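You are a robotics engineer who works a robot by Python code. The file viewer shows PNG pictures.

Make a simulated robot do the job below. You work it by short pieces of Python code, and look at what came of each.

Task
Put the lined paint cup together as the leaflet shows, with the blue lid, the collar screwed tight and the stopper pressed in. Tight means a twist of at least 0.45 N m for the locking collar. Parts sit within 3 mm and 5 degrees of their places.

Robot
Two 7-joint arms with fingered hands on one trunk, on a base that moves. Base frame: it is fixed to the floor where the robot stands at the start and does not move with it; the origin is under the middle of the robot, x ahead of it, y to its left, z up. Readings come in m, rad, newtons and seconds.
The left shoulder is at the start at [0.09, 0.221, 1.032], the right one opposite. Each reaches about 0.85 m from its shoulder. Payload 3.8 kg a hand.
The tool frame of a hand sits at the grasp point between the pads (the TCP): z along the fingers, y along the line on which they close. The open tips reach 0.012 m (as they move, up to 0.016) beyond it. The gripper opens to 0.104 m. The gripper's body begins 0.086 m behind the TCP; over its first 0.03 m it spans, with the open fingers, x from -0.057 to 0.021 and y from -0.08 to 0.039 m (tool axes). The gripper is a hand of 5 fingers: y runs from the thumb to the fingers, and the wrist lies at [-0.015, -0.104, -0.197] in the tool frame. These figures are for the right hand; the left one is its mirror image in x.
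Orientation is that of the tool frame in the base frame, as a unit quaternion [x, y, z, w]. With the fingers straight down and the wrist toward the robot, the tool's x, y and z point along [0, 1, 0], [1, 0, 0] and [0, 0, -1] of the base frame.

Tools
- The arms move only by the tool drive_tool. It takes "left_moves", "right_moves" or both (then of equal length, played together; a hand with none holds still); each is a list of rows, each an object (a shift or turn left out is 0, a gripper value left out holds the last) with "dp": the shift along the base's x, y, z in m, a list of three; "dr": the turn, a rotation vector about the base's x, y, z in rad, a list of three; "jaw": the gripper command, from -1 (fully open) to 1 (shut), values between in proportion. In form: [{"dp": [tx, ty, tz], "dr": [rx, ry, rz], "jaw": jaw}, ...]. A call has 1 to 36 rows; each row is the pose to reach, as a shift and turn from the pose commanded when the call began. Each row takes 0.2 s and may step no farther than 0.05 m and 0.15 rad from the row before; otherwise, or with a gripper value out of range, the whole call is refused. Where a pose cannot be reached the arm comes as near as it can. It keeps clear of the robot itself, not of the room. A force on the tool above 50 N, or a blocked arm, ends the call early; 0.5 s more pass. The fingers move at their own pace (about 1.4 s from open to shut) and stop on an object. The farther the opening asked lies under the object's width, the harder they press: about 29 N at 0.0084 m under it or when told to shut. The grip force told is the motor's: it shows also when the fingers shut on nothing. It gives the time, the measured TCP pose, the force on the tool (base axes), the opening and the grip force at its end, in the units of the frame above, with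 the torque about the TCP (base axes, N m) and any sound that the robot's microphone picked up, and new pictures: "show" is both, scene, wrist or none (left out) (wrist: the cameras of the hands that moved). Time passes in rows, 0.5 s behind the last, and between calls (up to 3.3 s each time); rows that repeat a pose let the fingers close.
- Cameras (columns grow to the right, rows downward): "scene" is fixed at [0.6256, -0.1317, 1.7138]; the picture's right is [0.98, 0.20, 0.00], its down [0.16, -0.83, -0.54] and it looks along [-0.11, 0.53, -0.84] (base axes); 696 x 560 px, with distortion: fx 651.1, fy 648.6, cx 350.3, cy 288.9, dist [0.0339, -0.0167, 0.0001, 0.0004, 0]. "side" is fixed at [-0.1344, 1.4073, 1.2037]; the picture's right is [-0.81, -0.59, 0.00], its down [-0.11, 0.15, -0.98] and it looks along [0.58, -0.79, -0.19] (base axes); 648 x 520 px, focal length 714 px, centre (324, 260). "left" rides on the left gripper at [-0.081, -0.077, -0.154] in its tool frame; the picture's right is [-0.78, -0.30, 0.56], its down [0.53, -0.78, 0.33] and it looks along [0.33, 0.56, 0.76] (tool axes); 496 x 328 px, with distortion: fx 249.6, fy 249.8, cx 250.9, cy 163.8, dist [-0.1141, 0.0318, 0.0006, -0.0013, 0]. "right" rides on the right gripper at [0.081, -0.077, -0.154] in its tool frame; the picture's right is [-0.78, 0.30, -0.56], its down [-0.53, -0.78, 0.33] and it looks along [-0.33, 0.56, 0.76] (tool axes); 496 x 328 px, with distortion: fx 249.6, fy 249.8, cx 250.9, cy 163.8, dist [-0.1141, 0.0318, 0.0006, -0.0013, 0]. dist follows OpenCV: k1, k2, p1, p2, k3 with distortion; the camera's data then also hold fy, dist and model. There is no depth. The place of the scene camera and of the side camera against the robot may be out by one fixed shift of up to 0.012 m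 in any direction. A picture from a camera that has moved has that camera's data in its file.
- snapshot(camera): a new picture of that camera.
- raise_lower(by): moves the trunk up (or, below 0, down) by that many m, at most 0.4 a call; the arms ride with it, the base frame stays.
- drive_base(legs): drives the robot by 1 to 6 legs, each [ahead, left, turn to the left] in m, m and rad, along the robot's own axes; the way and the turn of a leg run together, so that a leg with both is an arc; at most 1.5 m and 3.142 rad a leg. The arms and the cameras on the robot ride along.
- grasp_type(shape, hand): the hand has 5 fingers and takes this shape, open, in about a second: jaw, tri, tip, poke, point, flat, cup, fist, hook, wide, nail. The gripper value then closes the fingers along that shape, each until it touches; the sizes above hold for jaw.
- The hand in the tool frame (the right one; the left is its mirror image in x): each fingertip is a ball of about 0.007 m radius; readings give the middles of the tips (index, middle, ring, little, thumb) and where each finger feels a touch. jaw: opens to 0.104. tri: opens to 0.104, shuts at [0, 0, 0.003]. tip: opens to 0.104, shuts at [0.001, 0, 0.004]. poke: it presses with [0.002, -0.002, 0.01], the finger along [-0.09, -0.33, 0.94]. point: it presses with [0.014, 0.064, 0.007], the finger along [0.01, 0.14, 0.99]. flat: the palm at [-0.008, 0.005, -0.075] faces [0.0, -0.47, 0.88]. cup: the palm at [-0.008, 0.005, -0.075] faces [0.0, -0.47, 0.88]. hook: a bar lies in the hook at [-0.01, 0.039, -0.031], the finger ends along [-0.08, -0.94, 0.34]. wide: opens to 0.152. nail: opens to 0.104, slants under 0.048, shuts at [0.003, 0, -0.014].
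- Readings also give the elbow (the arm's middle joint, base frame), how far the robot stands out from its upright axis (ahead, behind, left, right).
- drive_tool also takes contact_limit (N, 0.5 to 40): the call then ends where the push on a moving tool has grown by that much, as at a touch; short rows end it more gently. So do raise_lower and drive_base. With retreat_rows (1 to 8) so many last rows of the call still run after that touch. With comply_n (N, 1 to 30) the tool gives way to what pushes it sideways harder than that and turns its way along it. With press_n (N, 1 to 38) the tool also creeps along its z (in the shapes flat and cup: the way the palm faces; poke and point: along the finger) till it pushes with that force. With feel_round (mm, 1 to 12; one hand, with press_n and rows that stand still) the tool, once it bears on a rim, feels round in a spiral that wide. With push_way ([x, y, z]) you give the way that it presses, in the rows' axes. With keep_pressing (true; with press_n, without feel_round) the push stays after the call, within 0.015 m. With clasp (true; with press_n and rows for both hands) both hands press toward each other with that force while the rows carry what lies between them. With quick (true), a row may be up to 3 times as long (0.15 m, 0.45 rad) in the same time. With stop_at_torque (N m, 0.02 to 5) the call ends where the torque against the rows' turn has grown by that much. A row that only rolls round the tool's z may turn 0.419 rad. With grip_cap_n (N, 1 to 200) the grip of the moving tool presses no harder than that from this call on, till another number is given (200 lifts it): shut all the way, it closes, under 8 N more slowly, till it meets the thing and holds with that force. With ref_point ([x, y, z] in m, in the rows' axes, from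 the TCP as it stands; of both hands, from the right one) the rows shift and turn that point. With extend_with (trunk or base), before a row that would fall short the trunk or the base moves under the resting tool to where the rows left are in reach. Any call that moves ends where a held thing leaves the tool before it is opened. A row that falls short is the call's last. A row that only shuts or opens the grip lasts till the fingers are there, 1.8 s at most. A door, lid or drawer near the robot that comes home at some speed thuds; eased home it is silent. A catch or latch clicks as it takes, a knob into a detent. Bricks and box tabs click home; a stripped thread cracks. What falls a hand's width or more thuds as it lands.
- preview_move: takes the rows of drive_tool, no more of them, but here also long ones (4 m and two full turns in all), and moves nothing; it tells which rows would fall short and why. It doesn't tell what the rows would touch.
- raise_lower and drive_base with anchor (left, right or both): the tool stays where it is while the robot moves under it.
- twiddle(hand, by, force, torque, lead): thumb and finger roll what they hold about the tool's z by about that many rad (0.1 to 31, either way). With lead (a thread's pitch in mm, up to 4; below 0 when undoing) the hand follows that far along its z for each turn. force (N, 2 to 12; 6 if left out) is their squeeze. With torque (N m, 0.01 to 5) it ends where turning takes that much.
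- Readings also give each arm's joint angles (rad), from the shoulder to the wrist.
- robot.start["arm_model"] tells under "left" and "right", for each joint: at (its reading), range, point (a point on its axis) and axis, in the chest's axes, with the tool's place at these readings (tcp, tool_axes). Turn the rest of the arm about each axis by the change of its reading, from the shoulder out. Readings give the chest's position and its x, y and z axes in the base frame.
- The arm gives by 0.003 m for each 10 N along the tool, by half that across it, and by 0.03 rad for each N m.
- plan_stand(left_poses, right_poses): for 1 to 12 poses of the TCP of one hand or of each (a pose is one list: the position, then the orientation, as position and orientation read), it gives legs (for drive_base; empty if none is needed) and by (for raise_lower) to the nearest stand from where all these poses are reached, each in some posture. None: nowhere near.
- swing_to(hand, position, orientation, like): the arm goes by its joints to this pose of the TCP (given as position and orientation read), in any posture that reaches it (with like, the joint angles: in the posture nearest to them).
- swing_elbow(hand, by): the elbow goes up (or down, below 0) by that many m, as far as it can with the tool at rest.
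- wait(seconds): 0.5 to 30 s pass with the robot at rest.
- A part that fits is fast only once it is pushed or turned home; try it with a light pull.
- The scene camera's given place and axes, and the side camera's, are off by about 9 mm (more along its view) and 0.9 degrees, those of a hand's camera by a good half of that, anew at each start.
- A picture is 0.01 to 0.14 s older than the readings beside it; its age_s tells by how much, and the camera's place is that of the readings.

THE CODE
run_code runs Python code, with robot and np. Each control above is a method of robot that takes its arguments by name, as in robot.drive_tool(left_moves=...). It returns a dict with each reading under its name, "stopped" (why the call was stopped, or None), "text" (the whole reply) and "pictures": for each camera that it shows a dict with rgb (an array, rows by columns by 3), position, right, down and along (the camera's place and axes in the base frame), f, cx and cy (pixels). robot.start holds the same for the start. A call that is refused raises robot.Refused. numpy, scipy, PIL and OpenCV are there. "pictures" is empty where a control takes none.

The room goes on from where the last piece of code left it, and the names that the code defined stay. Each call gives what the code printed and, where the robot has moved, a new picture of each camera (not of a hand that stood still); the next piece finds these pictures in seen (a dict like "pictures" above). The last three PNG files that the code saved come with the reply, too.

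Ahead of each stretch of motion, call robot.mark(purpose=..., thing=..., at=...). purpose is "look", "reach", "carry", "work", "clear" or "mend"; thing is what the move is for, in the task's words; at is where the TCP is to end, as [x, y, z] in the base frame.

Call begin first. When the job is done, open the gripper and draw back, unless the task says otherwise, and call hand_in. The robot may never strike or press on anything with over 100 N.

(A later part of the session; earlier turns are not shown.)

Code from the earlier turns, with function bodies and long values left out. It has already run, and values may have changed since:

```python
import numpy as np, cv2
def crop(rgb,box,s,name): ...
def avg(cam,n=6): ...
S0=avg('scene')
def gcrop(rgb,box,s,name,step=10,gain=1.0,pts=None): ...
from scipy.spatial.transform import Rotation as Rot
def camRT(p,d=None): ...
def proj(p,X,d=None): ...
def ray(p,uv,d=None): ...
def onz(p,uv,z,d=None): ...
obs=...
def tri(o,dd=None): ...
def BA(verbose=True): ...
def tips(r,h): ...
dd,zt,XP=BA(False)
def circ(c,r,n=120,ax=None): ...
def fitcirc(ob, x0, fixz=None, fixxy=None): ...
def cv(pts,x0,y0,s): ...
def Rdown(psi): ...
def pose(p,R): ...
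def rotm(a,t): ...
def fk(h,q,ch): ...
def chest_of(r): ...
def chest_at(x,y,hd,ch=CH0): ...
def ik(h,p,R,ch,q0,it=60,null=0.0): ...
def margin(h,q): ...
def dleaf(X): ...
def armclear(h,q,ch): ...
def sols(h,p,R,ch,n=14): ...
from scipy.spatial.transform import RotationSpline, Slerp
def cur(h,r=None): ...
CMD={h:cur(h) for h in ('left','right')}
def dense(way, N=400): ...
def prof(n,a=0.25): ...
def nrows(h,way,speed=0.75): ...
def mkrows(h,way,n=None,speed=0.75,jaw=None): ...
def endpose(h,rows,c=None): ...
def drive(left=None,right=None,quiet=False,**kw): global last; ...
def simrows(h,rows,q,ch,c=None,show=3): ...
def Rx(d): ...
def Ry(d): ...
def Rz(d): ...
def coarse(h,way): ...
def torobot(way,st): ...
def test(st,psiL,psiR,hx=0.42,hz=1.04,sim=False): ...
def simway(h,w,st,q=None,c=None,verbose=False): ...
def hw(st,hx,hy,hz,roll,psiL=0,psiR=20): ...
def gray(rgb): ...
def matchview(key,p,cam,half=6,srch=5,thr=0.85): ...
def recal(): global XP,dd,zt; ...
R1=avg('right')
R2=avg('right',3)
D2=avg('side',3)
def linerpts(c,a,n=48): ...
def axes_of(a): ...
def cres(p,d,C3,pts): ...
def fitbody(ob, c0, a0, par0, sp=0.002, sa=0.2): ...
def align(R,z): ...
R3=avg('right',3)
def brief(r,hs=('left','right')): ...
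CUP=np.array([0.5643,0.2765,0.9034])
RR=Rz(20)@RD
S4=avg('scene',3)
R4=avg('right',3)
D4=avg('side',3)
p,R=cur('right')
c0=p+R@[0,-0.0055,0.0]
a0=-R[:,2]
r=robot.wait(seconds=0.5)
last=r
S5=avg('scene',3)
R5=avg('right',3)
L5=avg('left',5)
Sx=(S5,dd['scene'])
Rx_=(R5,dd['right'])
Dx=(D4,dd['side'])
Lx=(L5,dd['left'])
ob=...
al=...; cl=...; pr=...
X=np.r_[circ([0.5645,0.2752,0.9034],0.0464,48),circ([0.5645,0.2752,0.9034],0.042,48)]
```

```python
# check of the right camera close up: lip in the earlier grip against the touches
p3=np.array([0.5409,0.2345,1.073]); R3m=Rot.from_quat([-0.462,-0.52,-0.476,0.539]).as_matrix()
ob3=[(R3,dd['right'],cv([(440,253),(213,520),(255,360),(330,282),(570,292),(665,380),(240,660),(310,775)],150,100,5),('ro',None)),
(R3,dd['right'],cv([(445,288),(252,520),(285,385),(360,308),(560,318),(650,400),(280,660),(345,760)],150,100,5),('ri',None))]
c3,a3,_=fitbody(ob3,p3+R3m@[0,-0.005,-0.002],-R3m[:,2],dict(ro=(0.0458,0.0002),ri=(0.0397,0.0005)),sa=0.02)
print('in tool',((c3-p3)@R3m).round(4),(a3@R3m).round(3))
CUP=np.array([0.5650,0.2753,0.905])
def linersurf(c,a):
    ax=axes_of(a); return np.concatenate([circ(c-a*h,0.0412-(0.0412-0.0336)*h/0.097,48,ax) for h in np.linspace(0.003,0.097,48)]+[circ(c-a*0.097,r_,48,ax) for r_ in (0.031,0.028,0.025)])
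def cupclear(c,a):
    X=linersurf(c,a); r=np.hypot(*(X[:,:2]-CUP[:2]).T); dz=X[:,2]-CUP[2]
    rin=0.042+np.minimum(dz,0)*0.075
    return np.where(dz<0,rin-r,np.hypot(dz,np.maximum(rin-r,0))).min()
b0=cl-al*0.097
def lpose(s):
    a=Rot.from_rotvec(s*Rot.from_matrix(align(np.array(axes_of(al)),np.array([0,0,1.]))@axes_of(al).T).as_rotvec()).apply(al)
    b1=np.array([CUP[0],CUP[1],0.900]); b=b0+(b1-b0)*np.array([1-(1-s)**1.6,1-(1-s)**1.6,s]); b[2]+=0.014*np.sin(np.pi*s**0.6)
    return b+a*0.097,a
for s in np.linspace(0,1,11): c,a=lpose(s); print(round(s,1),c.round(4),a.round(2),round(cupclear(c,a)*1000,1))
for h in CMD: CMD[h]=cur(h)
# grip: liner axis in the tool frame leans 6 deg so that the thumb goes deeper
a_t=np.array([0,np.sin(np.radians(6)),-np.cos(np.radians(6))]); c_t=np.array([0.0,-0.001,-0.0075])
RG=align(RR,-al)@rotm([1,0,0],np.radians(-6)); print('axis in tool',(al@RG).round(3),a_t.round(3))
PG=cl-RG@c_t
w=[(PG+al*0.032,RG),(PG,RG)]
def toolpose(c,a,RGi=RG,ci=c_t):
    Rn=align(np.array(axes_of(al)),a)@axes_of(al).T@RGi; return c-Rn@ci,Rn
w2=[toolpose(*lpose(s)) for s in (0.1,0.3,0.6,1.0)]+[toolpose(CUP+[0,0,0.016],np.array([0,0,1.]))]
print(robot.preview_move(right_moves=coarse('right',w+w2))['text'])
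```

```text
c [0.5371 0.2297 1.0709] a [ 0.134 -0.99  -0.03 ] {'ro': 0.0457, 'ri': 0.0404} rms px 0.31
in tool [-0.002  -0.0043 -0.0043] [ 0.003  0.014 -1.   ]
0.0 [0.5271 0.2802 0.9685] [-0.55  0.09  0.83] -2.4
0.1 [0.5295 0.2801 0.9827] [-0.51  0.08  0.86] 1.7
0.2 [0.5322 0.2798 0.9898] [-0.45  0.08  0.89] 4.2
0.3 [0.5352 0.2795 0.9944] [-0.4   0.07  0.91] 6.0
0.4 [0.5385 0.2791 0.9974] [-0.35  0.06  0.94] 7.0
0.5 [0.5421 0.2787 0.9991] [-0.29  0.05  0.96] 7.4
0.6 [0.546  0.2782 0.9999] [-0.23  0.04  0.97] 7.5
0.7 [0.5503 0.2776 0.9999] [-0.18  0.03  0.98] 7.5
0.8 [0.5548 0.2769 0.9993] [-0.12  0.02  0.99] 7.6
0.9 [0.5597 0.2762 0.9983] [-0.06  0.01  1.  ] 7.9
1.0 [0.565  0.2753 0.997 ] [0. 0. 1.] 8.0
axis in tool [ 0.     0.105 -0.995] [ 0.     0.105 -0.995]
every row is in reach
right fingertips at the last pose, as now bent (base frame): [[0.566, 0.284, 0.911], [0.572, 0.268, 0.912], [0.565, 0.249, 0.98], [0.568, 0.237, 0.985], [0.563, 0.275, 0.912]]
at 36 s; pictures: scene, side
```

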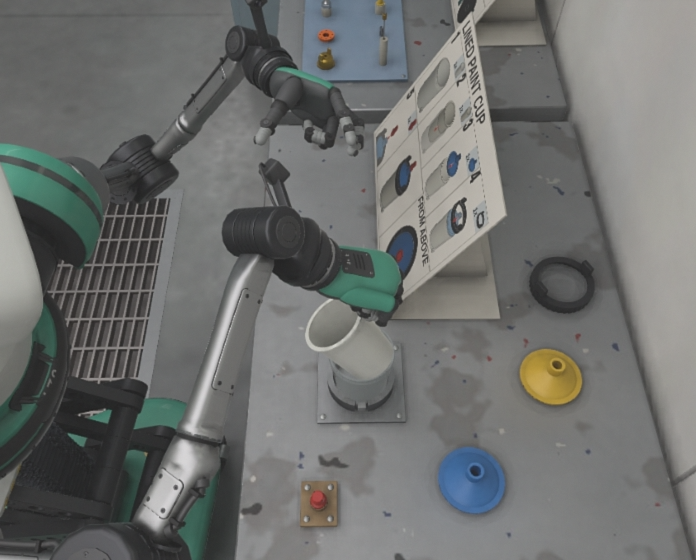

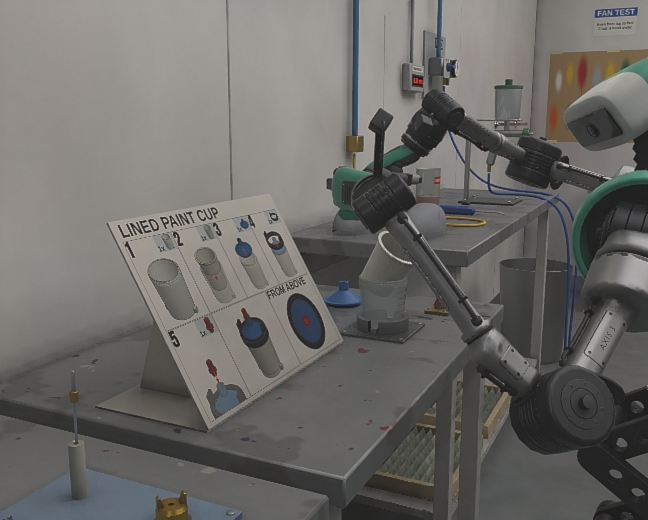

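```python
PRE=PG+al*0.032
robot.mark(purpose='mend',thing='liner',at=PG.tolist())
Rm=Slerp([0,1],Rot.from_matrix([CMD['right'][1],RG]))(0.5).as_matrix()
rows=mkrows('right',[((CMD['right'][0]+PRE)/2+[-0.003,0,0.009],Rm),(PRE,RG)],n=9,jaw=-1)
r=drive(right=rows,quiet=True,grip_cap_n=12); brief(r,('right',)); print(PRE)
R6=avg('right',3); S6=avg('scene',3)
X=linerpts(cl,al)
gcrop(R6['rgb'],(130,120,320,310),5.5,'a.png',gain=1.2,pts=proj(R6,X,dd['right']))
gcrop(S6['rgb'],(255,250,425,420),6,'b.png',gain=1.3,pts=proj(S6,np.r_[X,tips(r,'right')],dd['scene']))
```

```text
stopped None clock 38.2
right {'position': [0.5151, 0.2832, 0.9904], 'orientation': [0.534, 0.775, 0.166, 0.293], 'force': [0.0, -0.6, 0.5], 'wrist_torque': [0.03, 0.02, -0.03], 'gripper_width': 0.1035, 'grip_force': 0.1, 'shape': 'tri', 'fingertips': [[0.0086, 0.0576, 0.003], [-0.0092, 0.059, 0.0044], [-0.0252, -0.0077, -0.0547], [-0.0375, -0.0083, -0.0616], [-0.0001, -0.0592, 0.0004]], 'joint angles': [2.262, 0.145, -1.662, 2.039, -2.484, 1.674, -1.621], 'elbow': [0.4039, -0.0702, 1.1441]}
>> right joints allow a turn about the tool's z of: [1.571, -1.047]
[0.51486523 0.28318167 0.98970553]
at 39 s; pictures: scene, right, side, a.png, b.png
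```

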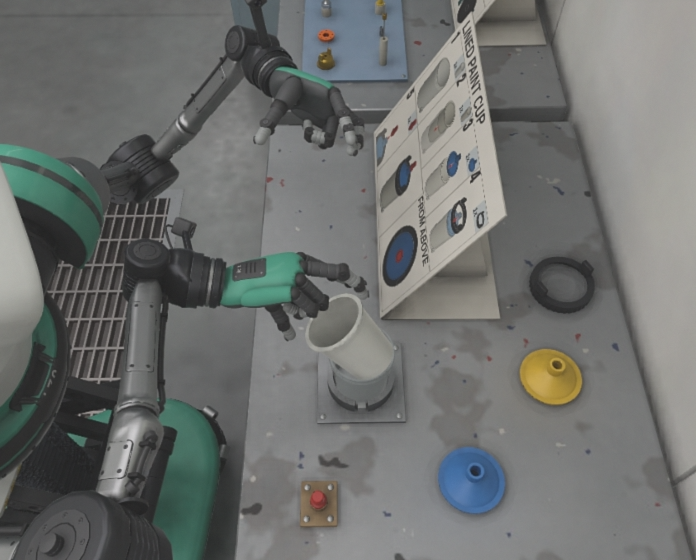

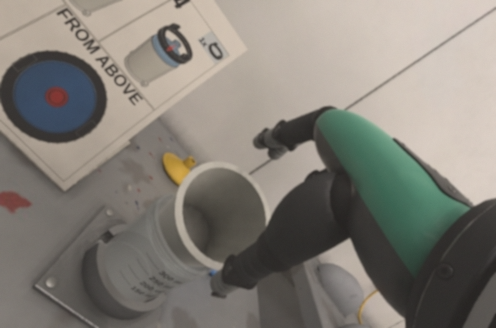

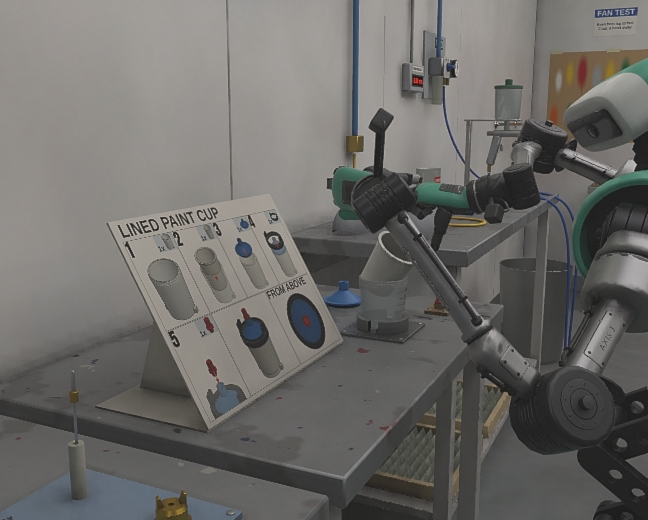

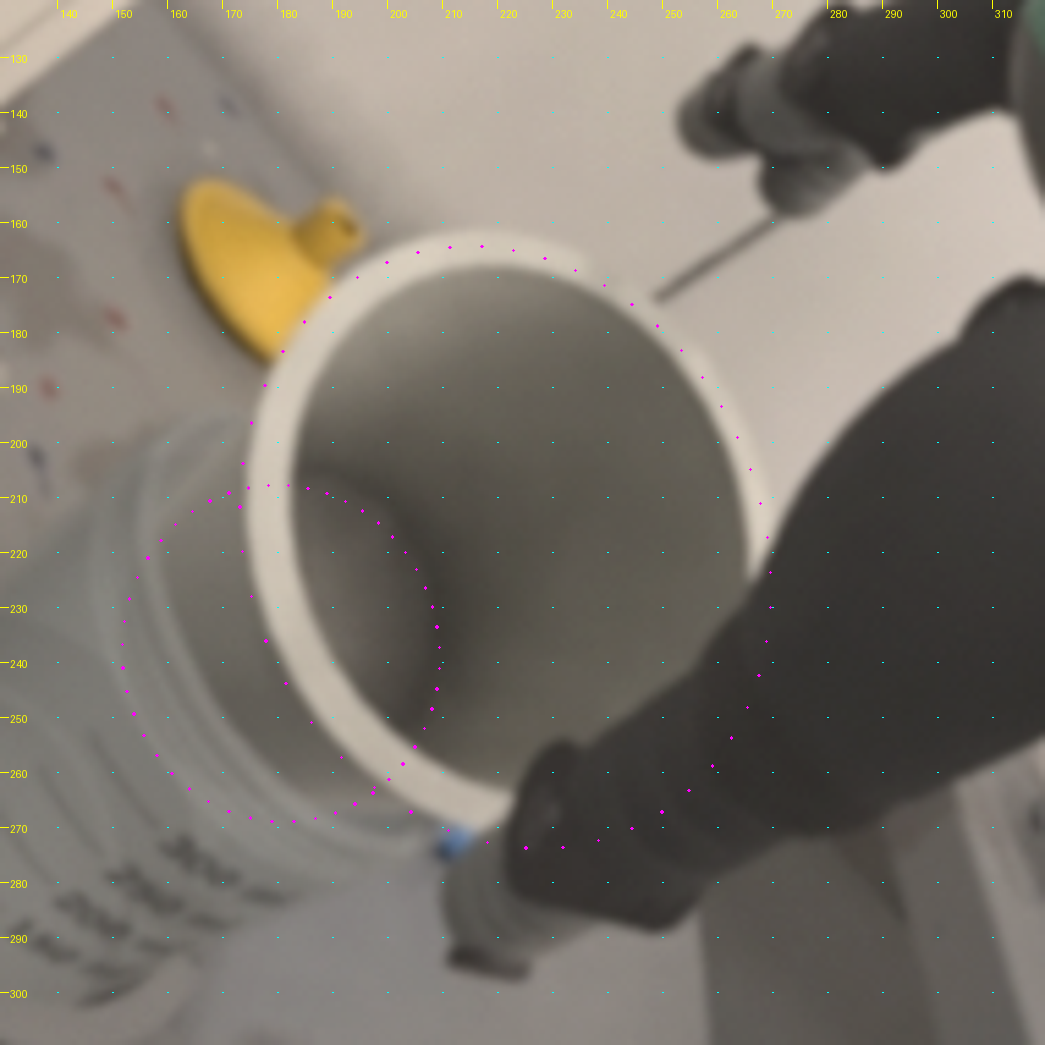

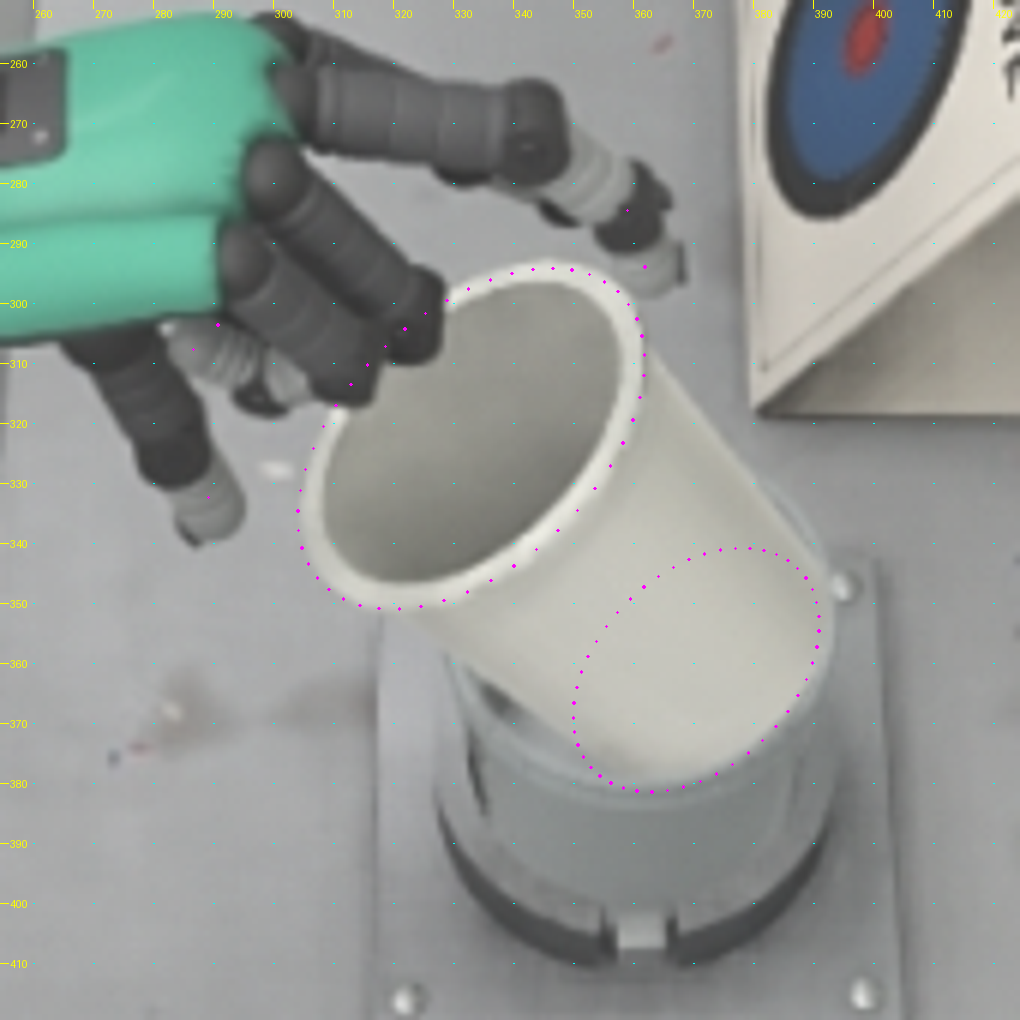

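```python
CMD['right']=cur('right')
cl2=cl+RG@np.array([0,0.001,0]); PG=cl2-RG@c_t
robot.mark(purpose='mend',thing='liner',at=PG.tolist())
rows=mkrows('right',[(PG,RG)],n=6)
r=drive(right=rows,quiet=True); print(r['stopped'],r['right_position'],PG.round(4),r.get('right_touch'))
r=drive(right=[{'jaw':1.0}]*4,grip_cap_n=12,quiet=True); brief(r,('right',))
tc=r.get('right_touch')
ok=tc and all(tc[i] is not None for i in (0,1,4)) and tc[4][2]<-0.005 and max(tc[0][2],tc[1][2])<0.001
print('ok',ok)
if ok:
    f=(np.array(tc[0])+np.array(tc[1]))/2; th=np.array(tc[4])
    p,R=cur('right'); CMD['right']=(p,R)
    ci=np.array([0.0,(f[1]+0.0008+th[1])/2,(f[2]+th[2])/2-0.001]); print('lip in tool',ci.round(4),'expected',((cl2-p)@R).round(4),'slope deg',np.degrees(np.arctan2(f[2]-th[2],f[1]-th[1])))
    off=p+R@ci-cl
    w2=[]
    for s in (0.1,0.3,0.6,1.0):
        c,a=lpose(s); w2.append(toolpose(c+off*(1-s),a,R,ci))
    w2.append(toolpose(CUP+[0,0,0.06],np.array([0,0,1.]),R,ci))
    END=toolpose(CUP+[0,0,0.017],np.array([0,0,1.]),R,ci)
    robot.mark(purpose='carry',thing='liner',at=END[0].tolist())
    r=drive(right=mkrows('right',w2,speed=0.45),quiet=True); brief(r,('right',))
    if not r['stopped']:
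        CMD['right']=cur('right')
        r=drive(right=mkrows('right',[END],n=6),contact_limit=3,quiet=True); brief(r,('right',))
```

```text
None [0.5342, 0.2802, 0.9639] [0.5333 0.2806 0.9638] None
stopped None clock 41.5
right {'position': [0.5342, 0.2801, 0.9642], 'orientation': [0.536, 0.774, 0.166, 0.294], 'force': [0.5, -0.1, 0.1], 'mean force': [0.13, 0.33, 0.12], 'wrist_torque': [0.02, -0.02, -0.05], 'gripper_width': 0.0889, 'grip_force': 9.0, 'shape': 'tri', 'fingertips': [[0.0084, 0.0554, 0.0037], [-0.0086, 0.041, 0.0039], [-0.0252, -0.0077, -0.0547], [-0.0375, -0.0083, -0.0616], [-0.0002, -0.0585, 0.0026]], 'touch': [None, [-0.0086, 0.0362, 0.0012], None, None, [0.0011, -0.0476, -0.0116]], 'joint angles': [2.225, 0.159, -1.733, 2.025, -2.552, 1.625, -1.593], 'elbow': [0.4069, -0.0734, 1.1327]}
>> right joints allow a turn about the tool's z of: [4.887, -1.222]
ok False
at 42 s; pictures: scene, right, side
```

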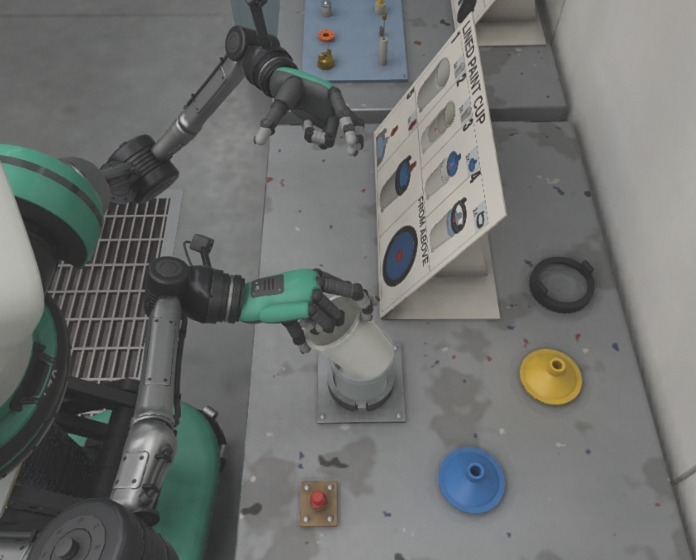

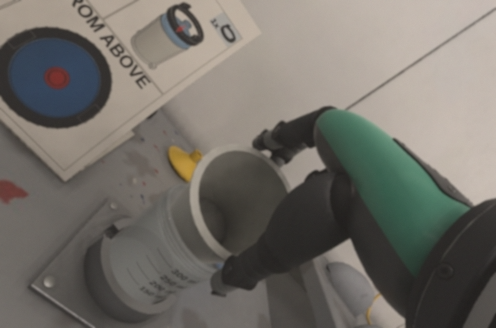

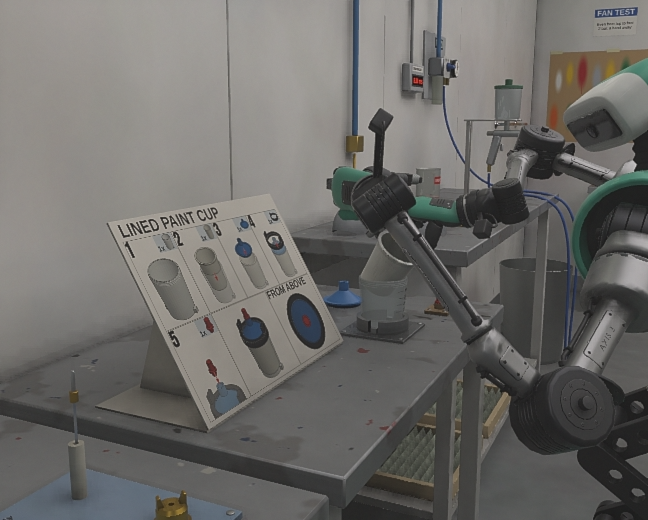

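```python
R7=avg('right',3); S7=avg('scene',3); D7=avg('side',2); L7=avg('left',4)
X=linerpts(cl2,al)
gcrop(R7['rgb'],(150,110,330,305),5.5,'a.png',gain=1.6,pts=proj(R7,np.r_[X[:48],tips(last,'right')],dd['right']))
gcrop(S7['rgb'],(275,255,415,400),7,'b.png',gain=1.4,pts=proj(S7,np.r_[X[:48],tips(last,'right')],dd['scene']))
gcrop(L7['rgb'],(200,150,330,290),7,'c.png',gain=1.5,pts=proj(L7,np.r_[X[:48],tips(last,'right')],dd['left']))
```

```text
at 44 s; pictures: a.png, b.png, c.png
```

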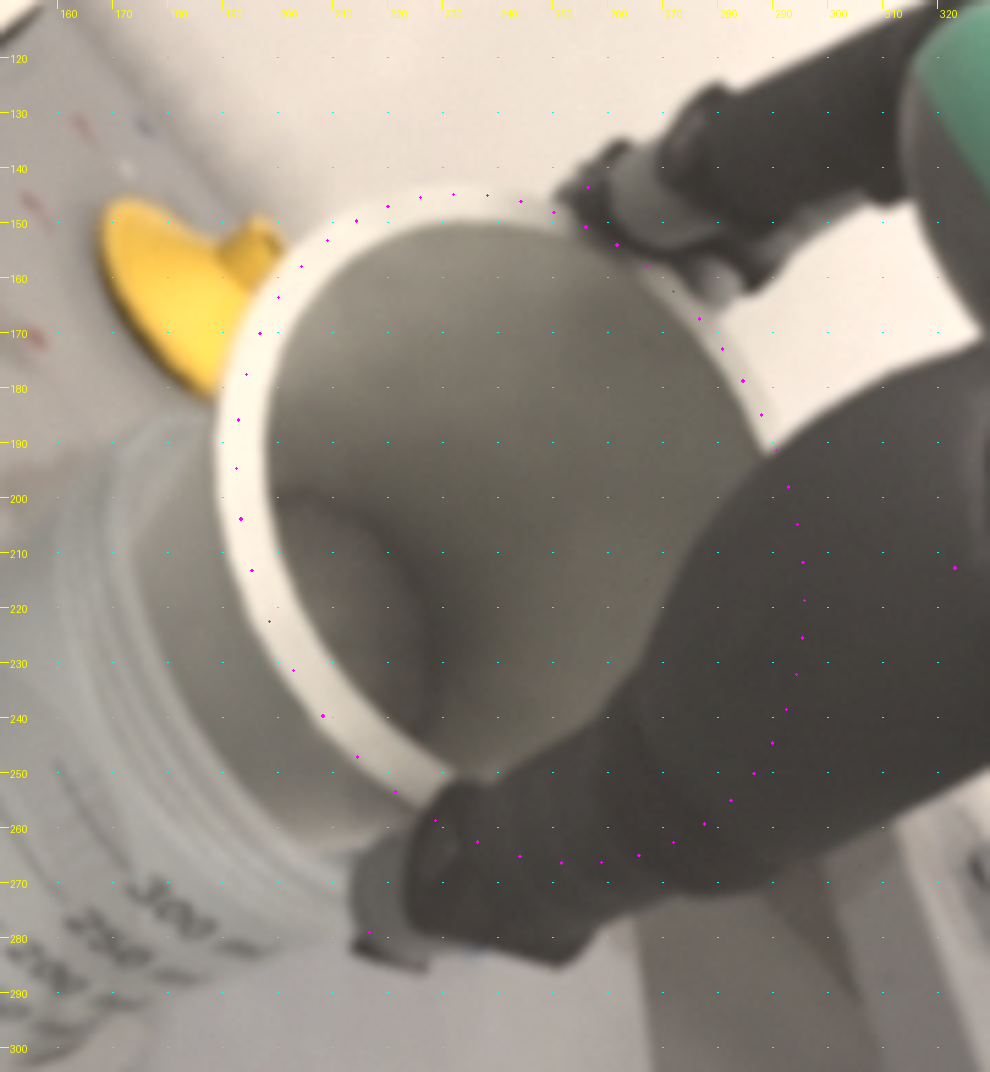

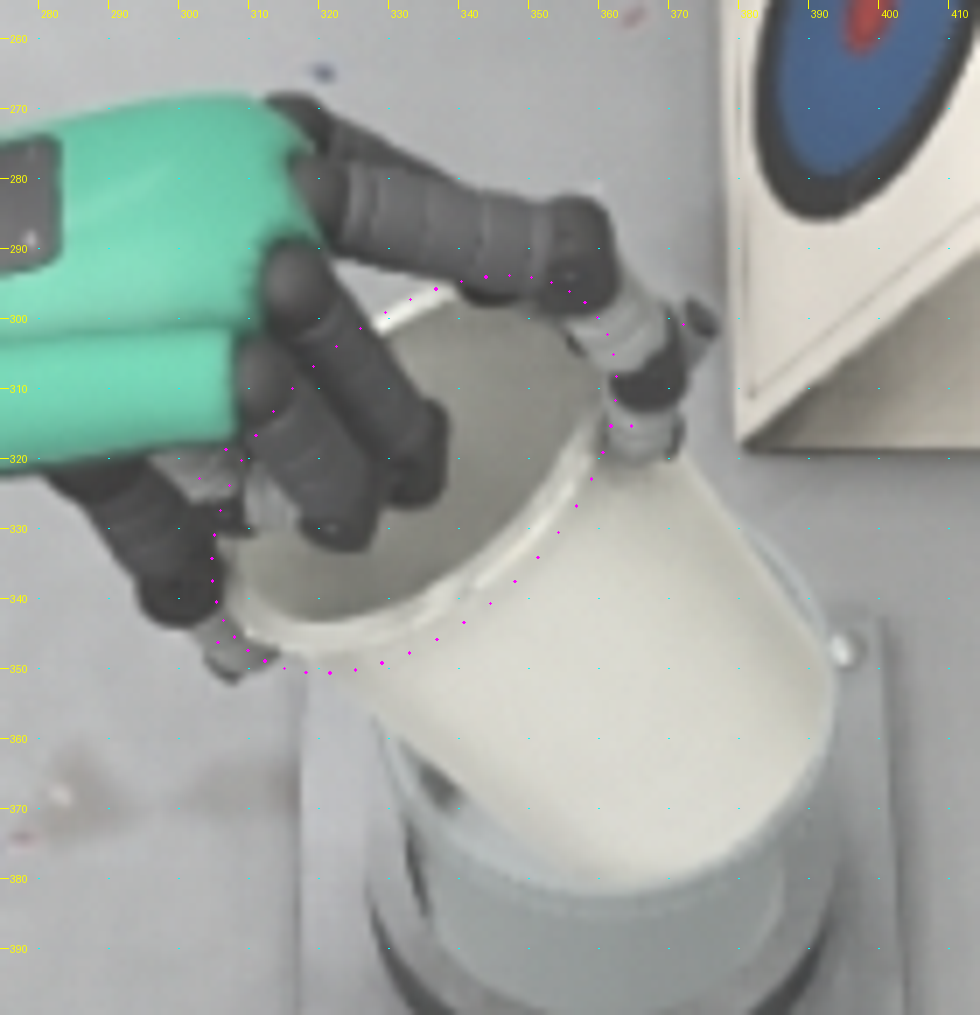

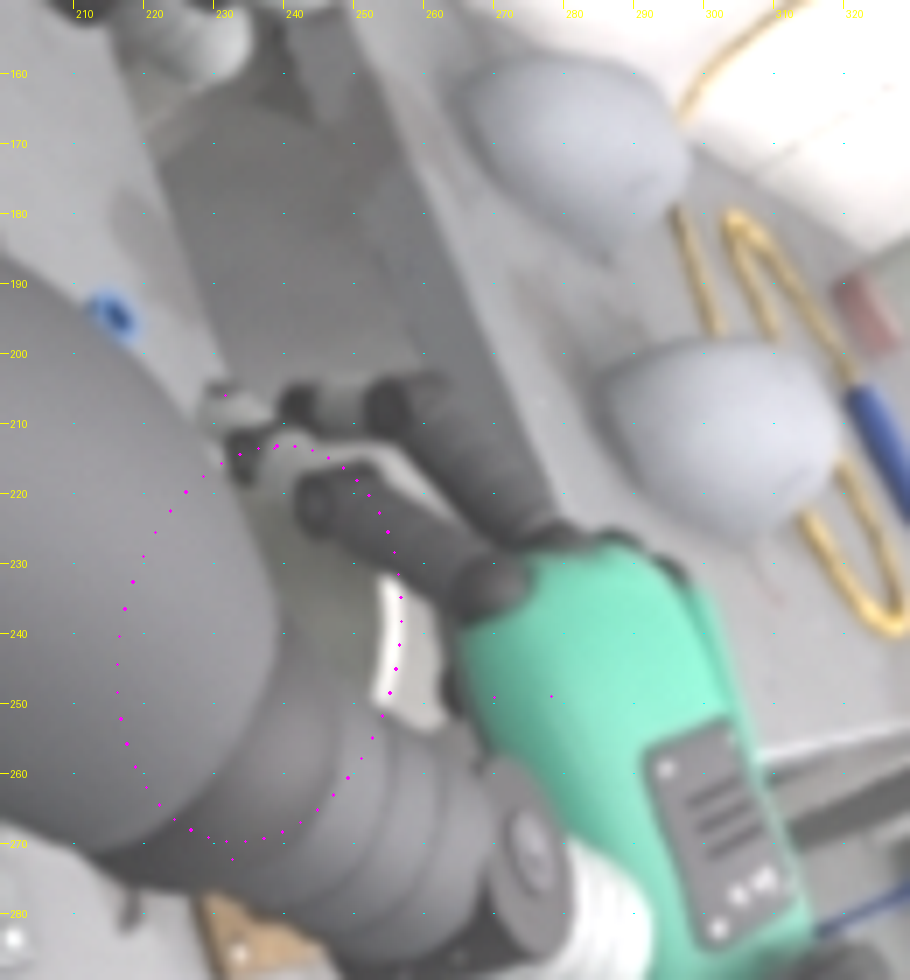

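```python
r=robot.wait(seconds=0.5); last=r; brief(r,('right',))
ob7=[(R7,dd['right'],cv([(440,184),(214,460),(255,300),(330,217),(520,190),(240,610),(310,725),(400,795),(760,410)],150,110,5.5),('ro',None)),
(R7,dd['right'],cv([(470,220),(265,460),(295,325),(370,243),(295,605),(360,705),(440,762),(700,340)],150,110,5.5),('ri',None)),
(S7,dd['scene'],cv([(320,622),(420,595),(510,530),(570,445),(260,605),(420,312)],275,255,7),('ri',None)),
(S7,dd['scene'],cv([(320,655),(440,620),(530,555),(590,470),(410,295)],275,255,7),('ro',None))]
c7,a7,_=fitbody(ob7,cl2,al,dict(ro=(0.0458,0.0002),ri=(0.0399,0.0005)),sa=0.05)
p,R=cur('right'); print('in tool',((c7-p)@R).round(4),(a7@R).round(3),'clear',cupclear(c7,a7))
```

```text
stopped None clock 46.8
right {'position': [0.5339, 0.2803, 0.9644], 'orientation': [0.535, 0.775, 0.167, 0.292], 'force': [0.2, 0.9, 0.5], 'mean force': [-0.12, 0.86, 0.83], 'wrist_torque': [0.0, 0.01, 0.04], 'gripper_width': 0.0874, 'grip_force': 12.4, 'shape': 'tri', 'fingertips': [[0.009, 0.0508, 0.0055], [-0.0086, 0.041, 0.0039], [-0.0256, -0.0042, -0.0663], [-0.0375, -0.0065, -0.0695], [0.0005, -0.0521, 0.0034]], 'touch': [[0.0082, 0.0424, -0.0041], [-0.0064, 0.0379, 0.0015], None, None, [0.0008, -0.0458, -0.0108]], 'joint angles': [2.225, 0.159, -1.733, 2.025, -2.552, 1.625, -1.592], 'elbow': [0.4069, -0.0734, 1.1327]}
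c [0.5274 0.2831 0.9688] a [-0.579  0.123  0.806] {'ro': 0.0457, 'ri': 0.0396} rms px 0.6
in tool [ 0.0031 -0.0012 -0.0077] [ 0.042  0.082 -0.996] clear -0.003089925595315658
at 47 s; pictures: scene, side
```

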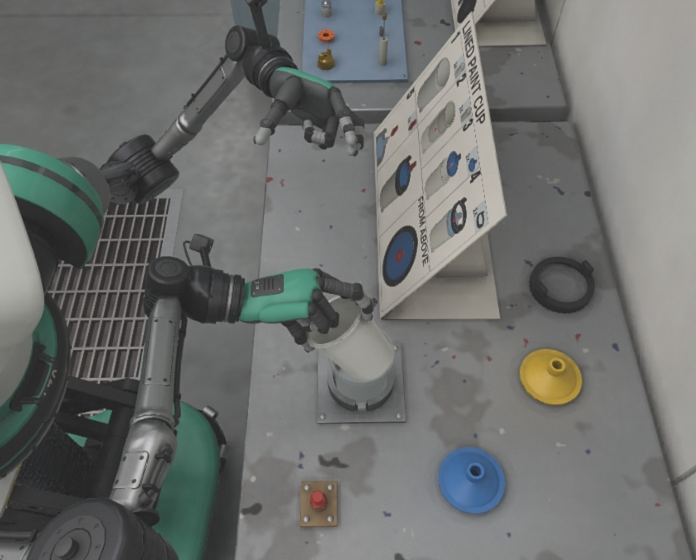

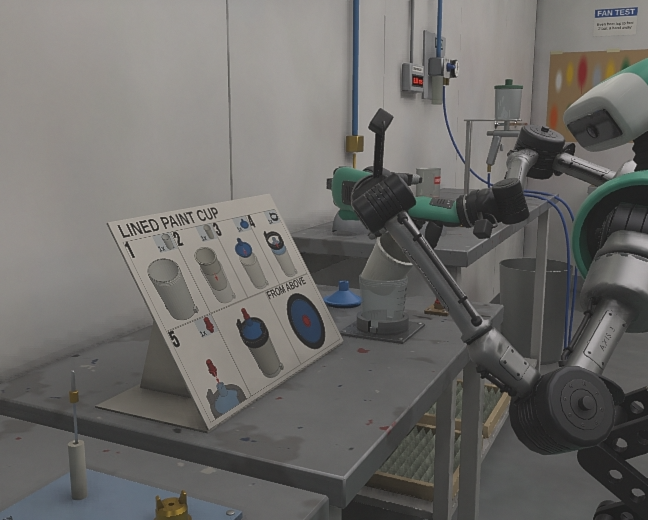

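```python
p,R=cur('right'); CMD['right']=(p,R)
cl,al=c7,a7; b0=cl-al*0.097; ci=(c7-p)@R
w2=[toolpose(*lpose(s),R,ci) for s in (0.1,0.3,0.6,1.0)]
w2.append(toolpose(CUP+[0,0,0.06],np.array([0,0,1.]),R,ci))
END=toolpose(CUP+[0,0,0.016],np.array([0,0,1.]),R,ci)
robot.mark(purpose='mend',thing='liner',at=END[0].tolist())
r=drive(right=mkrows('right',w2,speed=0.45),quiet=True); brief(r,('right',)); print(w2[-1][0].round(4))
if not r['stopped']:
    CMD['right']=cur('right')
    robot.mark(purpose='carry',thing='liner',at=END[0].tolist())
    r=drive(right=mkrows('right',[END],n=6),contact_limit=3,quiet=True); brief(r,('right',)); print(END[0].round(4))
```

```text
stopped None clock 50.2
right {'position': [0.5671, 0.2733, 0.9574], 'orientation': [0.577, 0.815, 0.047, 0.006], 'force': [0.0, 0.8, 0.6], 'wrist_torque': [0.03, -0.02, 0.01], 'gripper_width': 0.087, 'grip_force': 11.5, 'shape': 'tri', 'fingertips': [[0.0075, 0.0507, 0.0049], [-0.0086, 0.041, 0.0039], [-0.0256, -0.0042, -0.0663], [-0.0372, -0.0058, -0.0707], [0.0005, -0.0521, 0.0034]], 'touch': [[0.0081, 0.0425, -0.0034], [-0.0078, 0.0373, 0.0023], None, None, [0.0003, -0.046, -0.0111]], 'joint angles': [2.075, 0.29, -1.475, 1.707, -2.005, 1.386, -1.915], 'elbow': [0.4202, -0.1081, 1.0976]}
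>> right joints allow a turn about the tool's z of: [1.745, -0.698]
[0.5676 0.2733 0.9573]
stopped None clock 52.4
right {'position': [0.5672, 0.273, 0.9131], 'orientation': [0.578, 0.815, 0.045, 0.009], 'force': [0.0, 0.7, 2.5], 'wrist_torque': [0.01, -0.04, -0.02], 'gripper_width': 0.0909, 'grip_force': 12.7, 'shape': 'tri', 'fingertips': [[0.0085, 0.0519, 0.0056], [-0.0092, 0.0429, 0.005], [-0.0256, -0.0042, -0.0663], [-0.0372, -0.0058, -0.0707], [-0.0008, -0.0535, 0.0029]], 'touch': [[0.007, 0.0447, -0.0028], [-0.0068, 0.0397, 0.0051], None, None, [0.0014, -0.0445, -0.0085]], 'joint angles': [2.019, 0.297, -1.536, 1.742, -2.084, 1.344, -1.864], 'elbow': [0.4243, -0.115, 1.0802]}
>> right joints allow a turn about the tool's z of: [1.745, -0.698]
[0.5676 0.2733 0.9133]
at 52 s; pictures: scene, right, side
```

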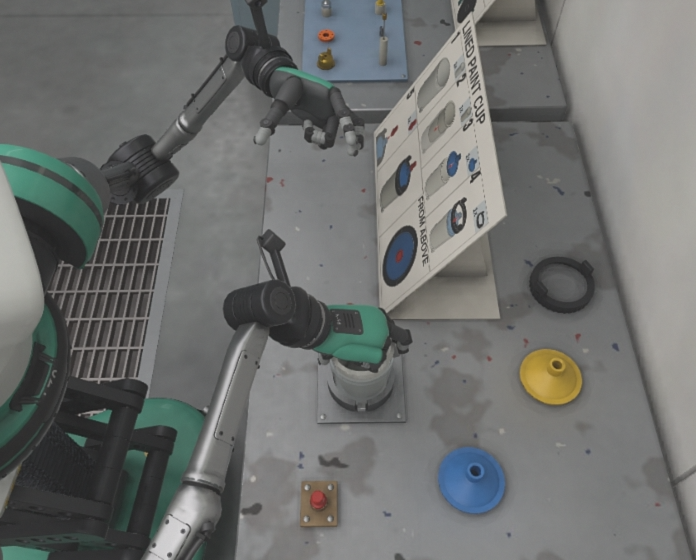

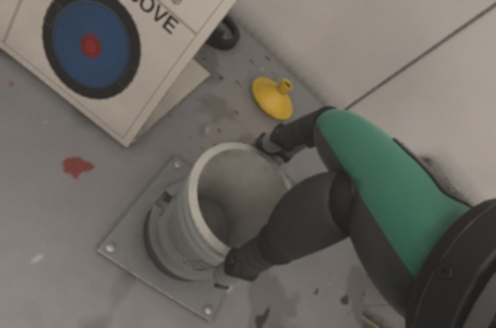

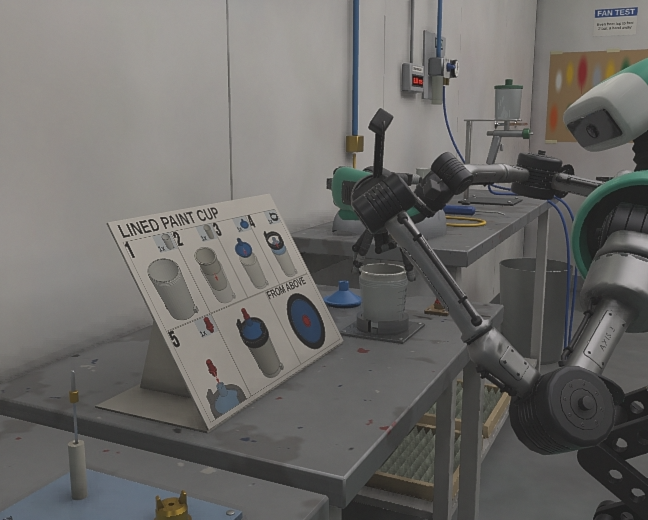

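```python
CMD['right']=cur('right')
robot.mark(purpose='clear',thing='liner',at=(CMD['right'][0]+[0,0,0.03]).tolist())
rows=[{'dp':[0,0,0.0],'jaw':-1.0},{'dp':[0,0,0.001],'jaw':-1.0},{'dp':[0,0,0.004]},{'dp':[0,0,0.014]},{'dp':[0,0,0.026]},{'dp':[0,0,0.032]}]
r=drive(right=rows,quiet=True); brief(r,('right',))
R8=avg('right',3); S8=avg('scene',3); D8=avg('side',3)
X=circ(CUP+[0,0,0.002],0.0458,48)
gcrop(R8['rgb'],(110,130,300,320),5.5,'a.png',gain=1.5,pts=proj(R8,X,dd['right']))
gcrop(D8['rgb'],(345,245,425,345),11,'b.png',gain=1.8,pts=proj(D8,X,dd['side']))
```

```text
stopped None clock 59.0
right {'position': [0.5671, 0.2737, 0.945], 'orientation': [0.578, 0.815, 0.044, 0.008], 'force': [-0.2, 0.3, -0.2], 'wrist_torque': [-0.02, 0.01, 0.02], 'gripper_width': 0.0959, 'grip_force': 0.0, 'shape': 'tri', 'fingertips': [[0.0096, 0.0574, 0.0034], [-0.0094, 0.0591, 0.004], [-0.025, -0.0067, -0.0545], [-0.0364, -0.0074, -0.0623], [-0.0004, -0.0583, 0.002]], 'joint angles': [2.063, 0.288, -1.494, 1.716, -2.025, 1.381, -1.901], 'elbow': [0.4219, -0.1136, 1.0933]}
>> right joints allow a turn about the tool's z of: [1.745, -0.698]
at 60 s; pictures: scene, right, side, a.png, b.png
```

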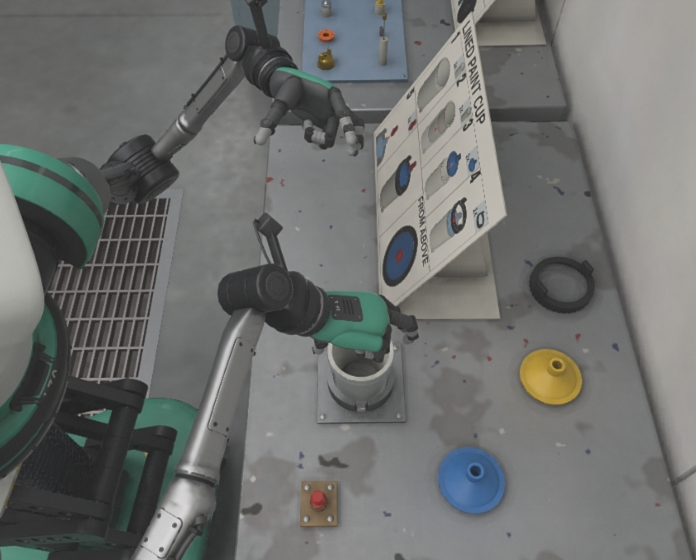

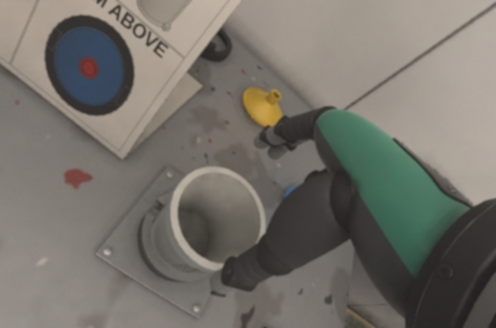

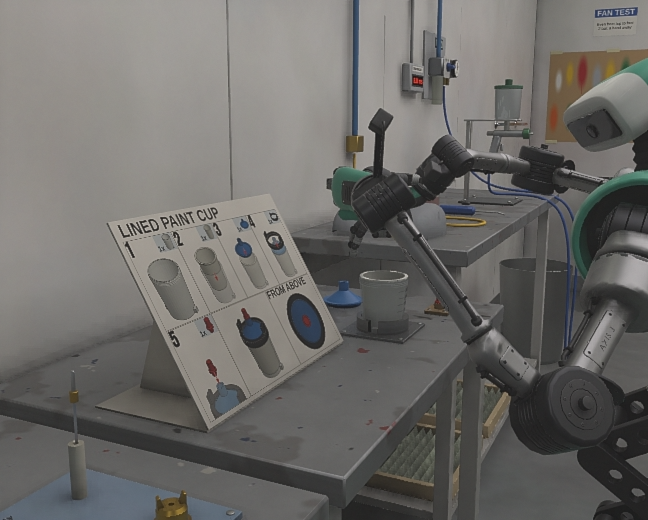

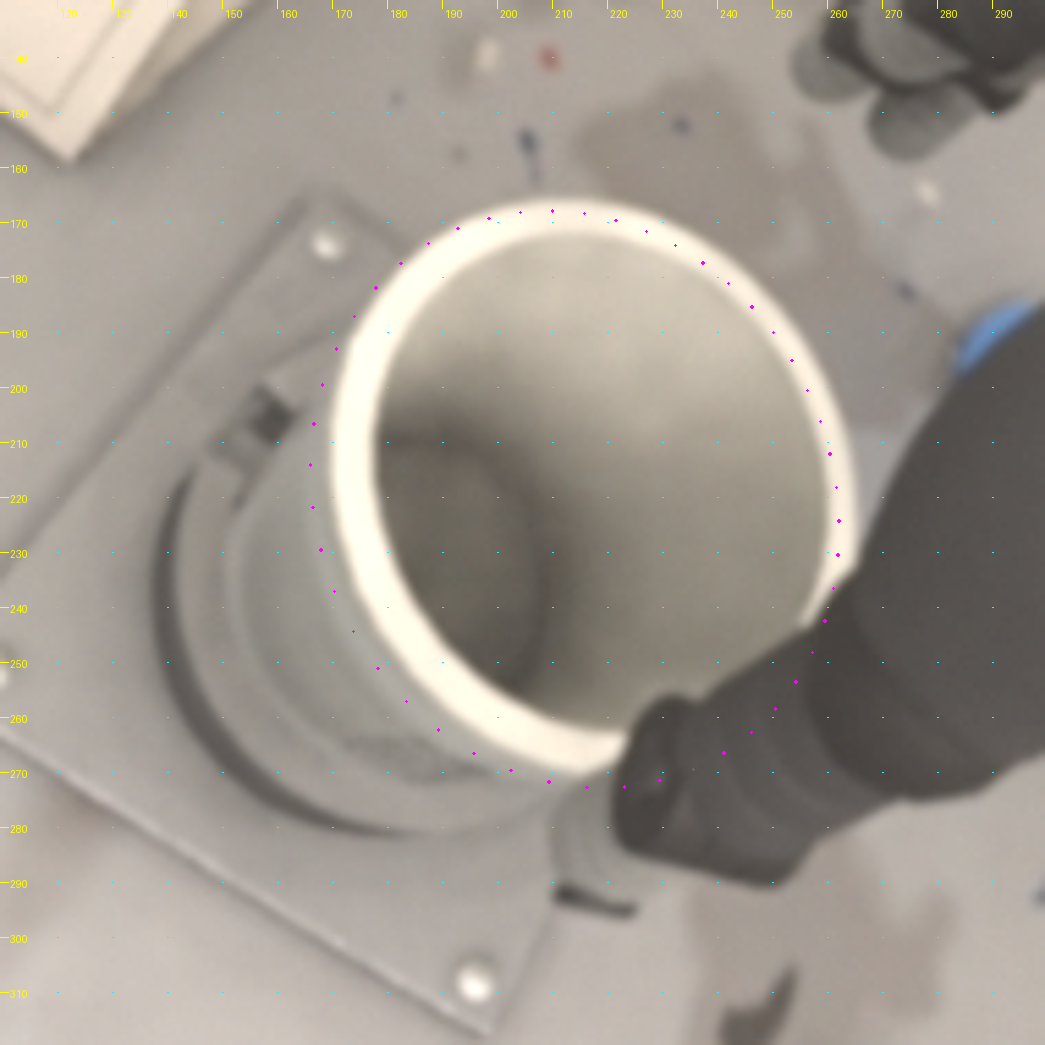

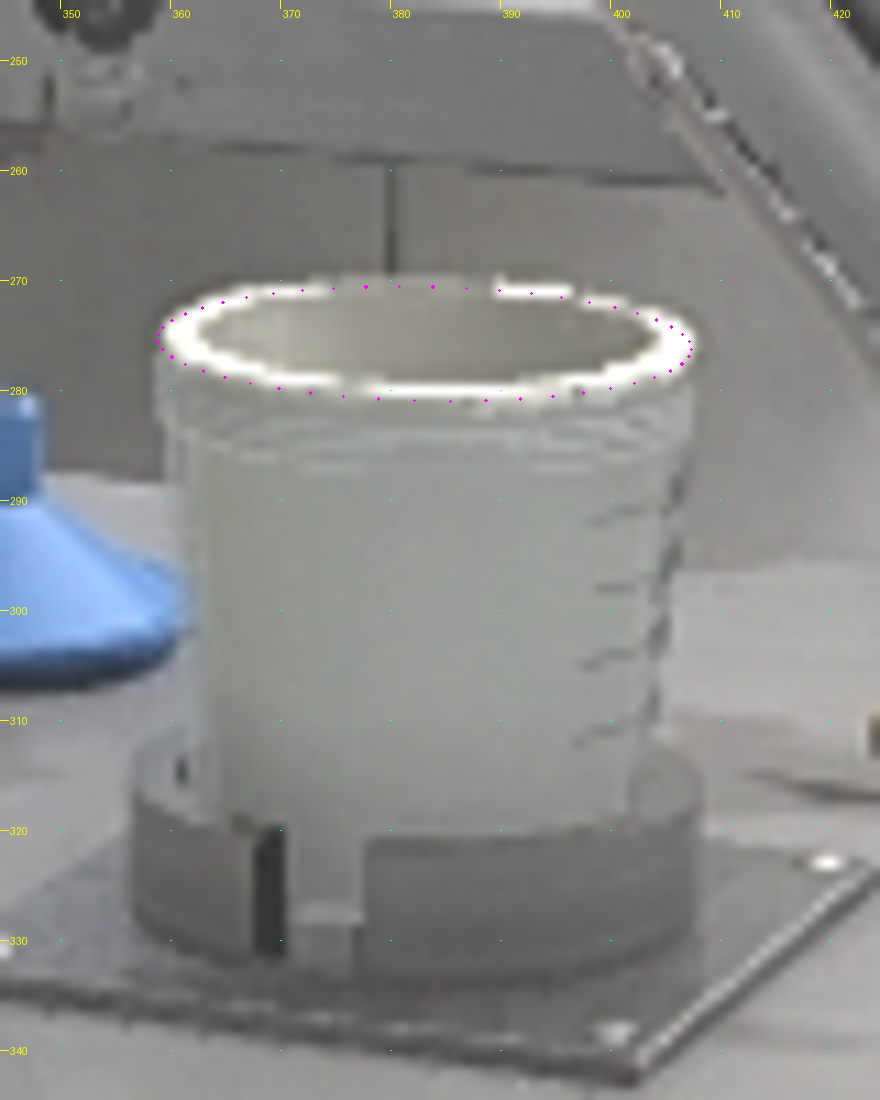

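```python
matchview('R8',R8,'right'); matchview('R6',R6,'right'); matchview('L5',L5,'left')
obs['B']['R8']=cv([(325,247)],110,130,5.5)[0]; obs['Dd']['R8']=cv([(475,984)],110,130,5.5)[0]
obs['A']['L5']=cv([(166,913)],130,140,6)[0]; obs['Dd']['L5']=cv([(431,864)],130,140,6)[0]; obs['h1']['L5']=cv([(626,878)],130,140,6)[0]; obs['blue']['L5']=cv([(518,331)],130,140,6)[0]
recal()
def oblip():
  return [(R8,dd['right'],cv([(567,197),(330,460),(360,325),(440,235),(700,232),(810,355),(857,510),(365,610),(460,725),(580,775)],110,130,5.5),('ro',None)),
(R8,dd['right'],cv([(570,235),(375,455),(405,340),(470,265),(690,270),(785,375),(826,520),(410,590),(490,690),(600,731)],110,130,5.5),('ri',None)),
(D8,dd['side'],cv([(161,330),(697,342),(430,401),(280,387),(570,393),(290,287),(550,284)],345,245,11),('ro',None)),
(D8,dd['side'],cv([(198,331),(657,341),(430,382),(290,370),(570,376)],345,245,11),('ri',None))]
lipc,lipa,lp=fitbody(oblip(),CUP+[0,0,0.002],np.array([0,0,1.]),dict(ro=(0.0458,0.0005),ri=(0.0399,0.0005)),sa=0.02)
CMD['right']=cur('right')
LID=XP['blue'].copy(); print(LID)
PRE=np.array([LID[0],LID[1],0.885])
robot.mark(purpose='reach',thing='blue lid',at=[LID[0],LID[1],0.846])
rows=mkrows('right',[(np.array([0.60,0.25,0.965]),RR),(np.array([0.715,0.175,0.935]),RR),(PRE,RR)],speed=0.6,jaw=lambda s:-1+1.1*min(1,s*1.3))
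r=drive(right=rows,quiet=True); brief(r,('right',))
```

```text
R8 13 matches; mean off [ 0.81 -1.25] sd [0.41 0.45]
R6 7 matches; mean off [ 0.36 -1.06] sd [0.13 0.14]
L5 1 matches; mean off [0.14 0.47] sd [0. 0.]
zt 0.8008 {'scene': ([7.7, -2.9, -0.6], [-0.38, -0.07, 1.01]), 'side': ([-1.0, 2.5, 5.3], [-0.36, -0.3, -0.37]), 'right': ([-0.5, 7.4, -1.0], [0.15, 0.23, -0.09]), 'left': ([-1.6, 5.0, -2.5], [-0.05, 0.23, -0.03])}
plate [0.5628 0.2753 0.8071] stop [0.5388 0.0876 0.8413] blue [0.7398 0.1556 0.8498]
c [0.564  0.2745 0.9078] a [-0.004 -0.007  1.   ] {'ro': 0.0461, 'ri': 0.0395} rms px 0.35
[0.73982349 0.15563117 0.84980752]
stopped None clock 62.5
right {'position': [0.74, 0.1541, 0.8846], 'orientation': [0.572, 0.82, 0.001, -0.001], 'force': [1.0, 0.8, 0.5], 'wrist_torque': [-0.02, -0.02, -0.02], 'gripper_width': 0.0464, 'grip_force': 0.2, 'shape': 'tri', 'fingertips': [[0.0082, 0.0307, 0.0041], [-0.0093, 0.0312, 0.0041], [-0.025, -0.0067, -0.0545], [-0.0364, -0.0074, -0.0623], [0.0001, -0.0313, 0.0032]], 'joint angles': [1.911, 0.368, -1.506, 1.183, -1.915, 1.121, -2.52], 'elbow': [0.4244, -0.1351, 1.0509]}
>> right joints allow a turn about the tool's z of: [1.222, -0.349]
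at 62 s; pictures: scene, right, side
```

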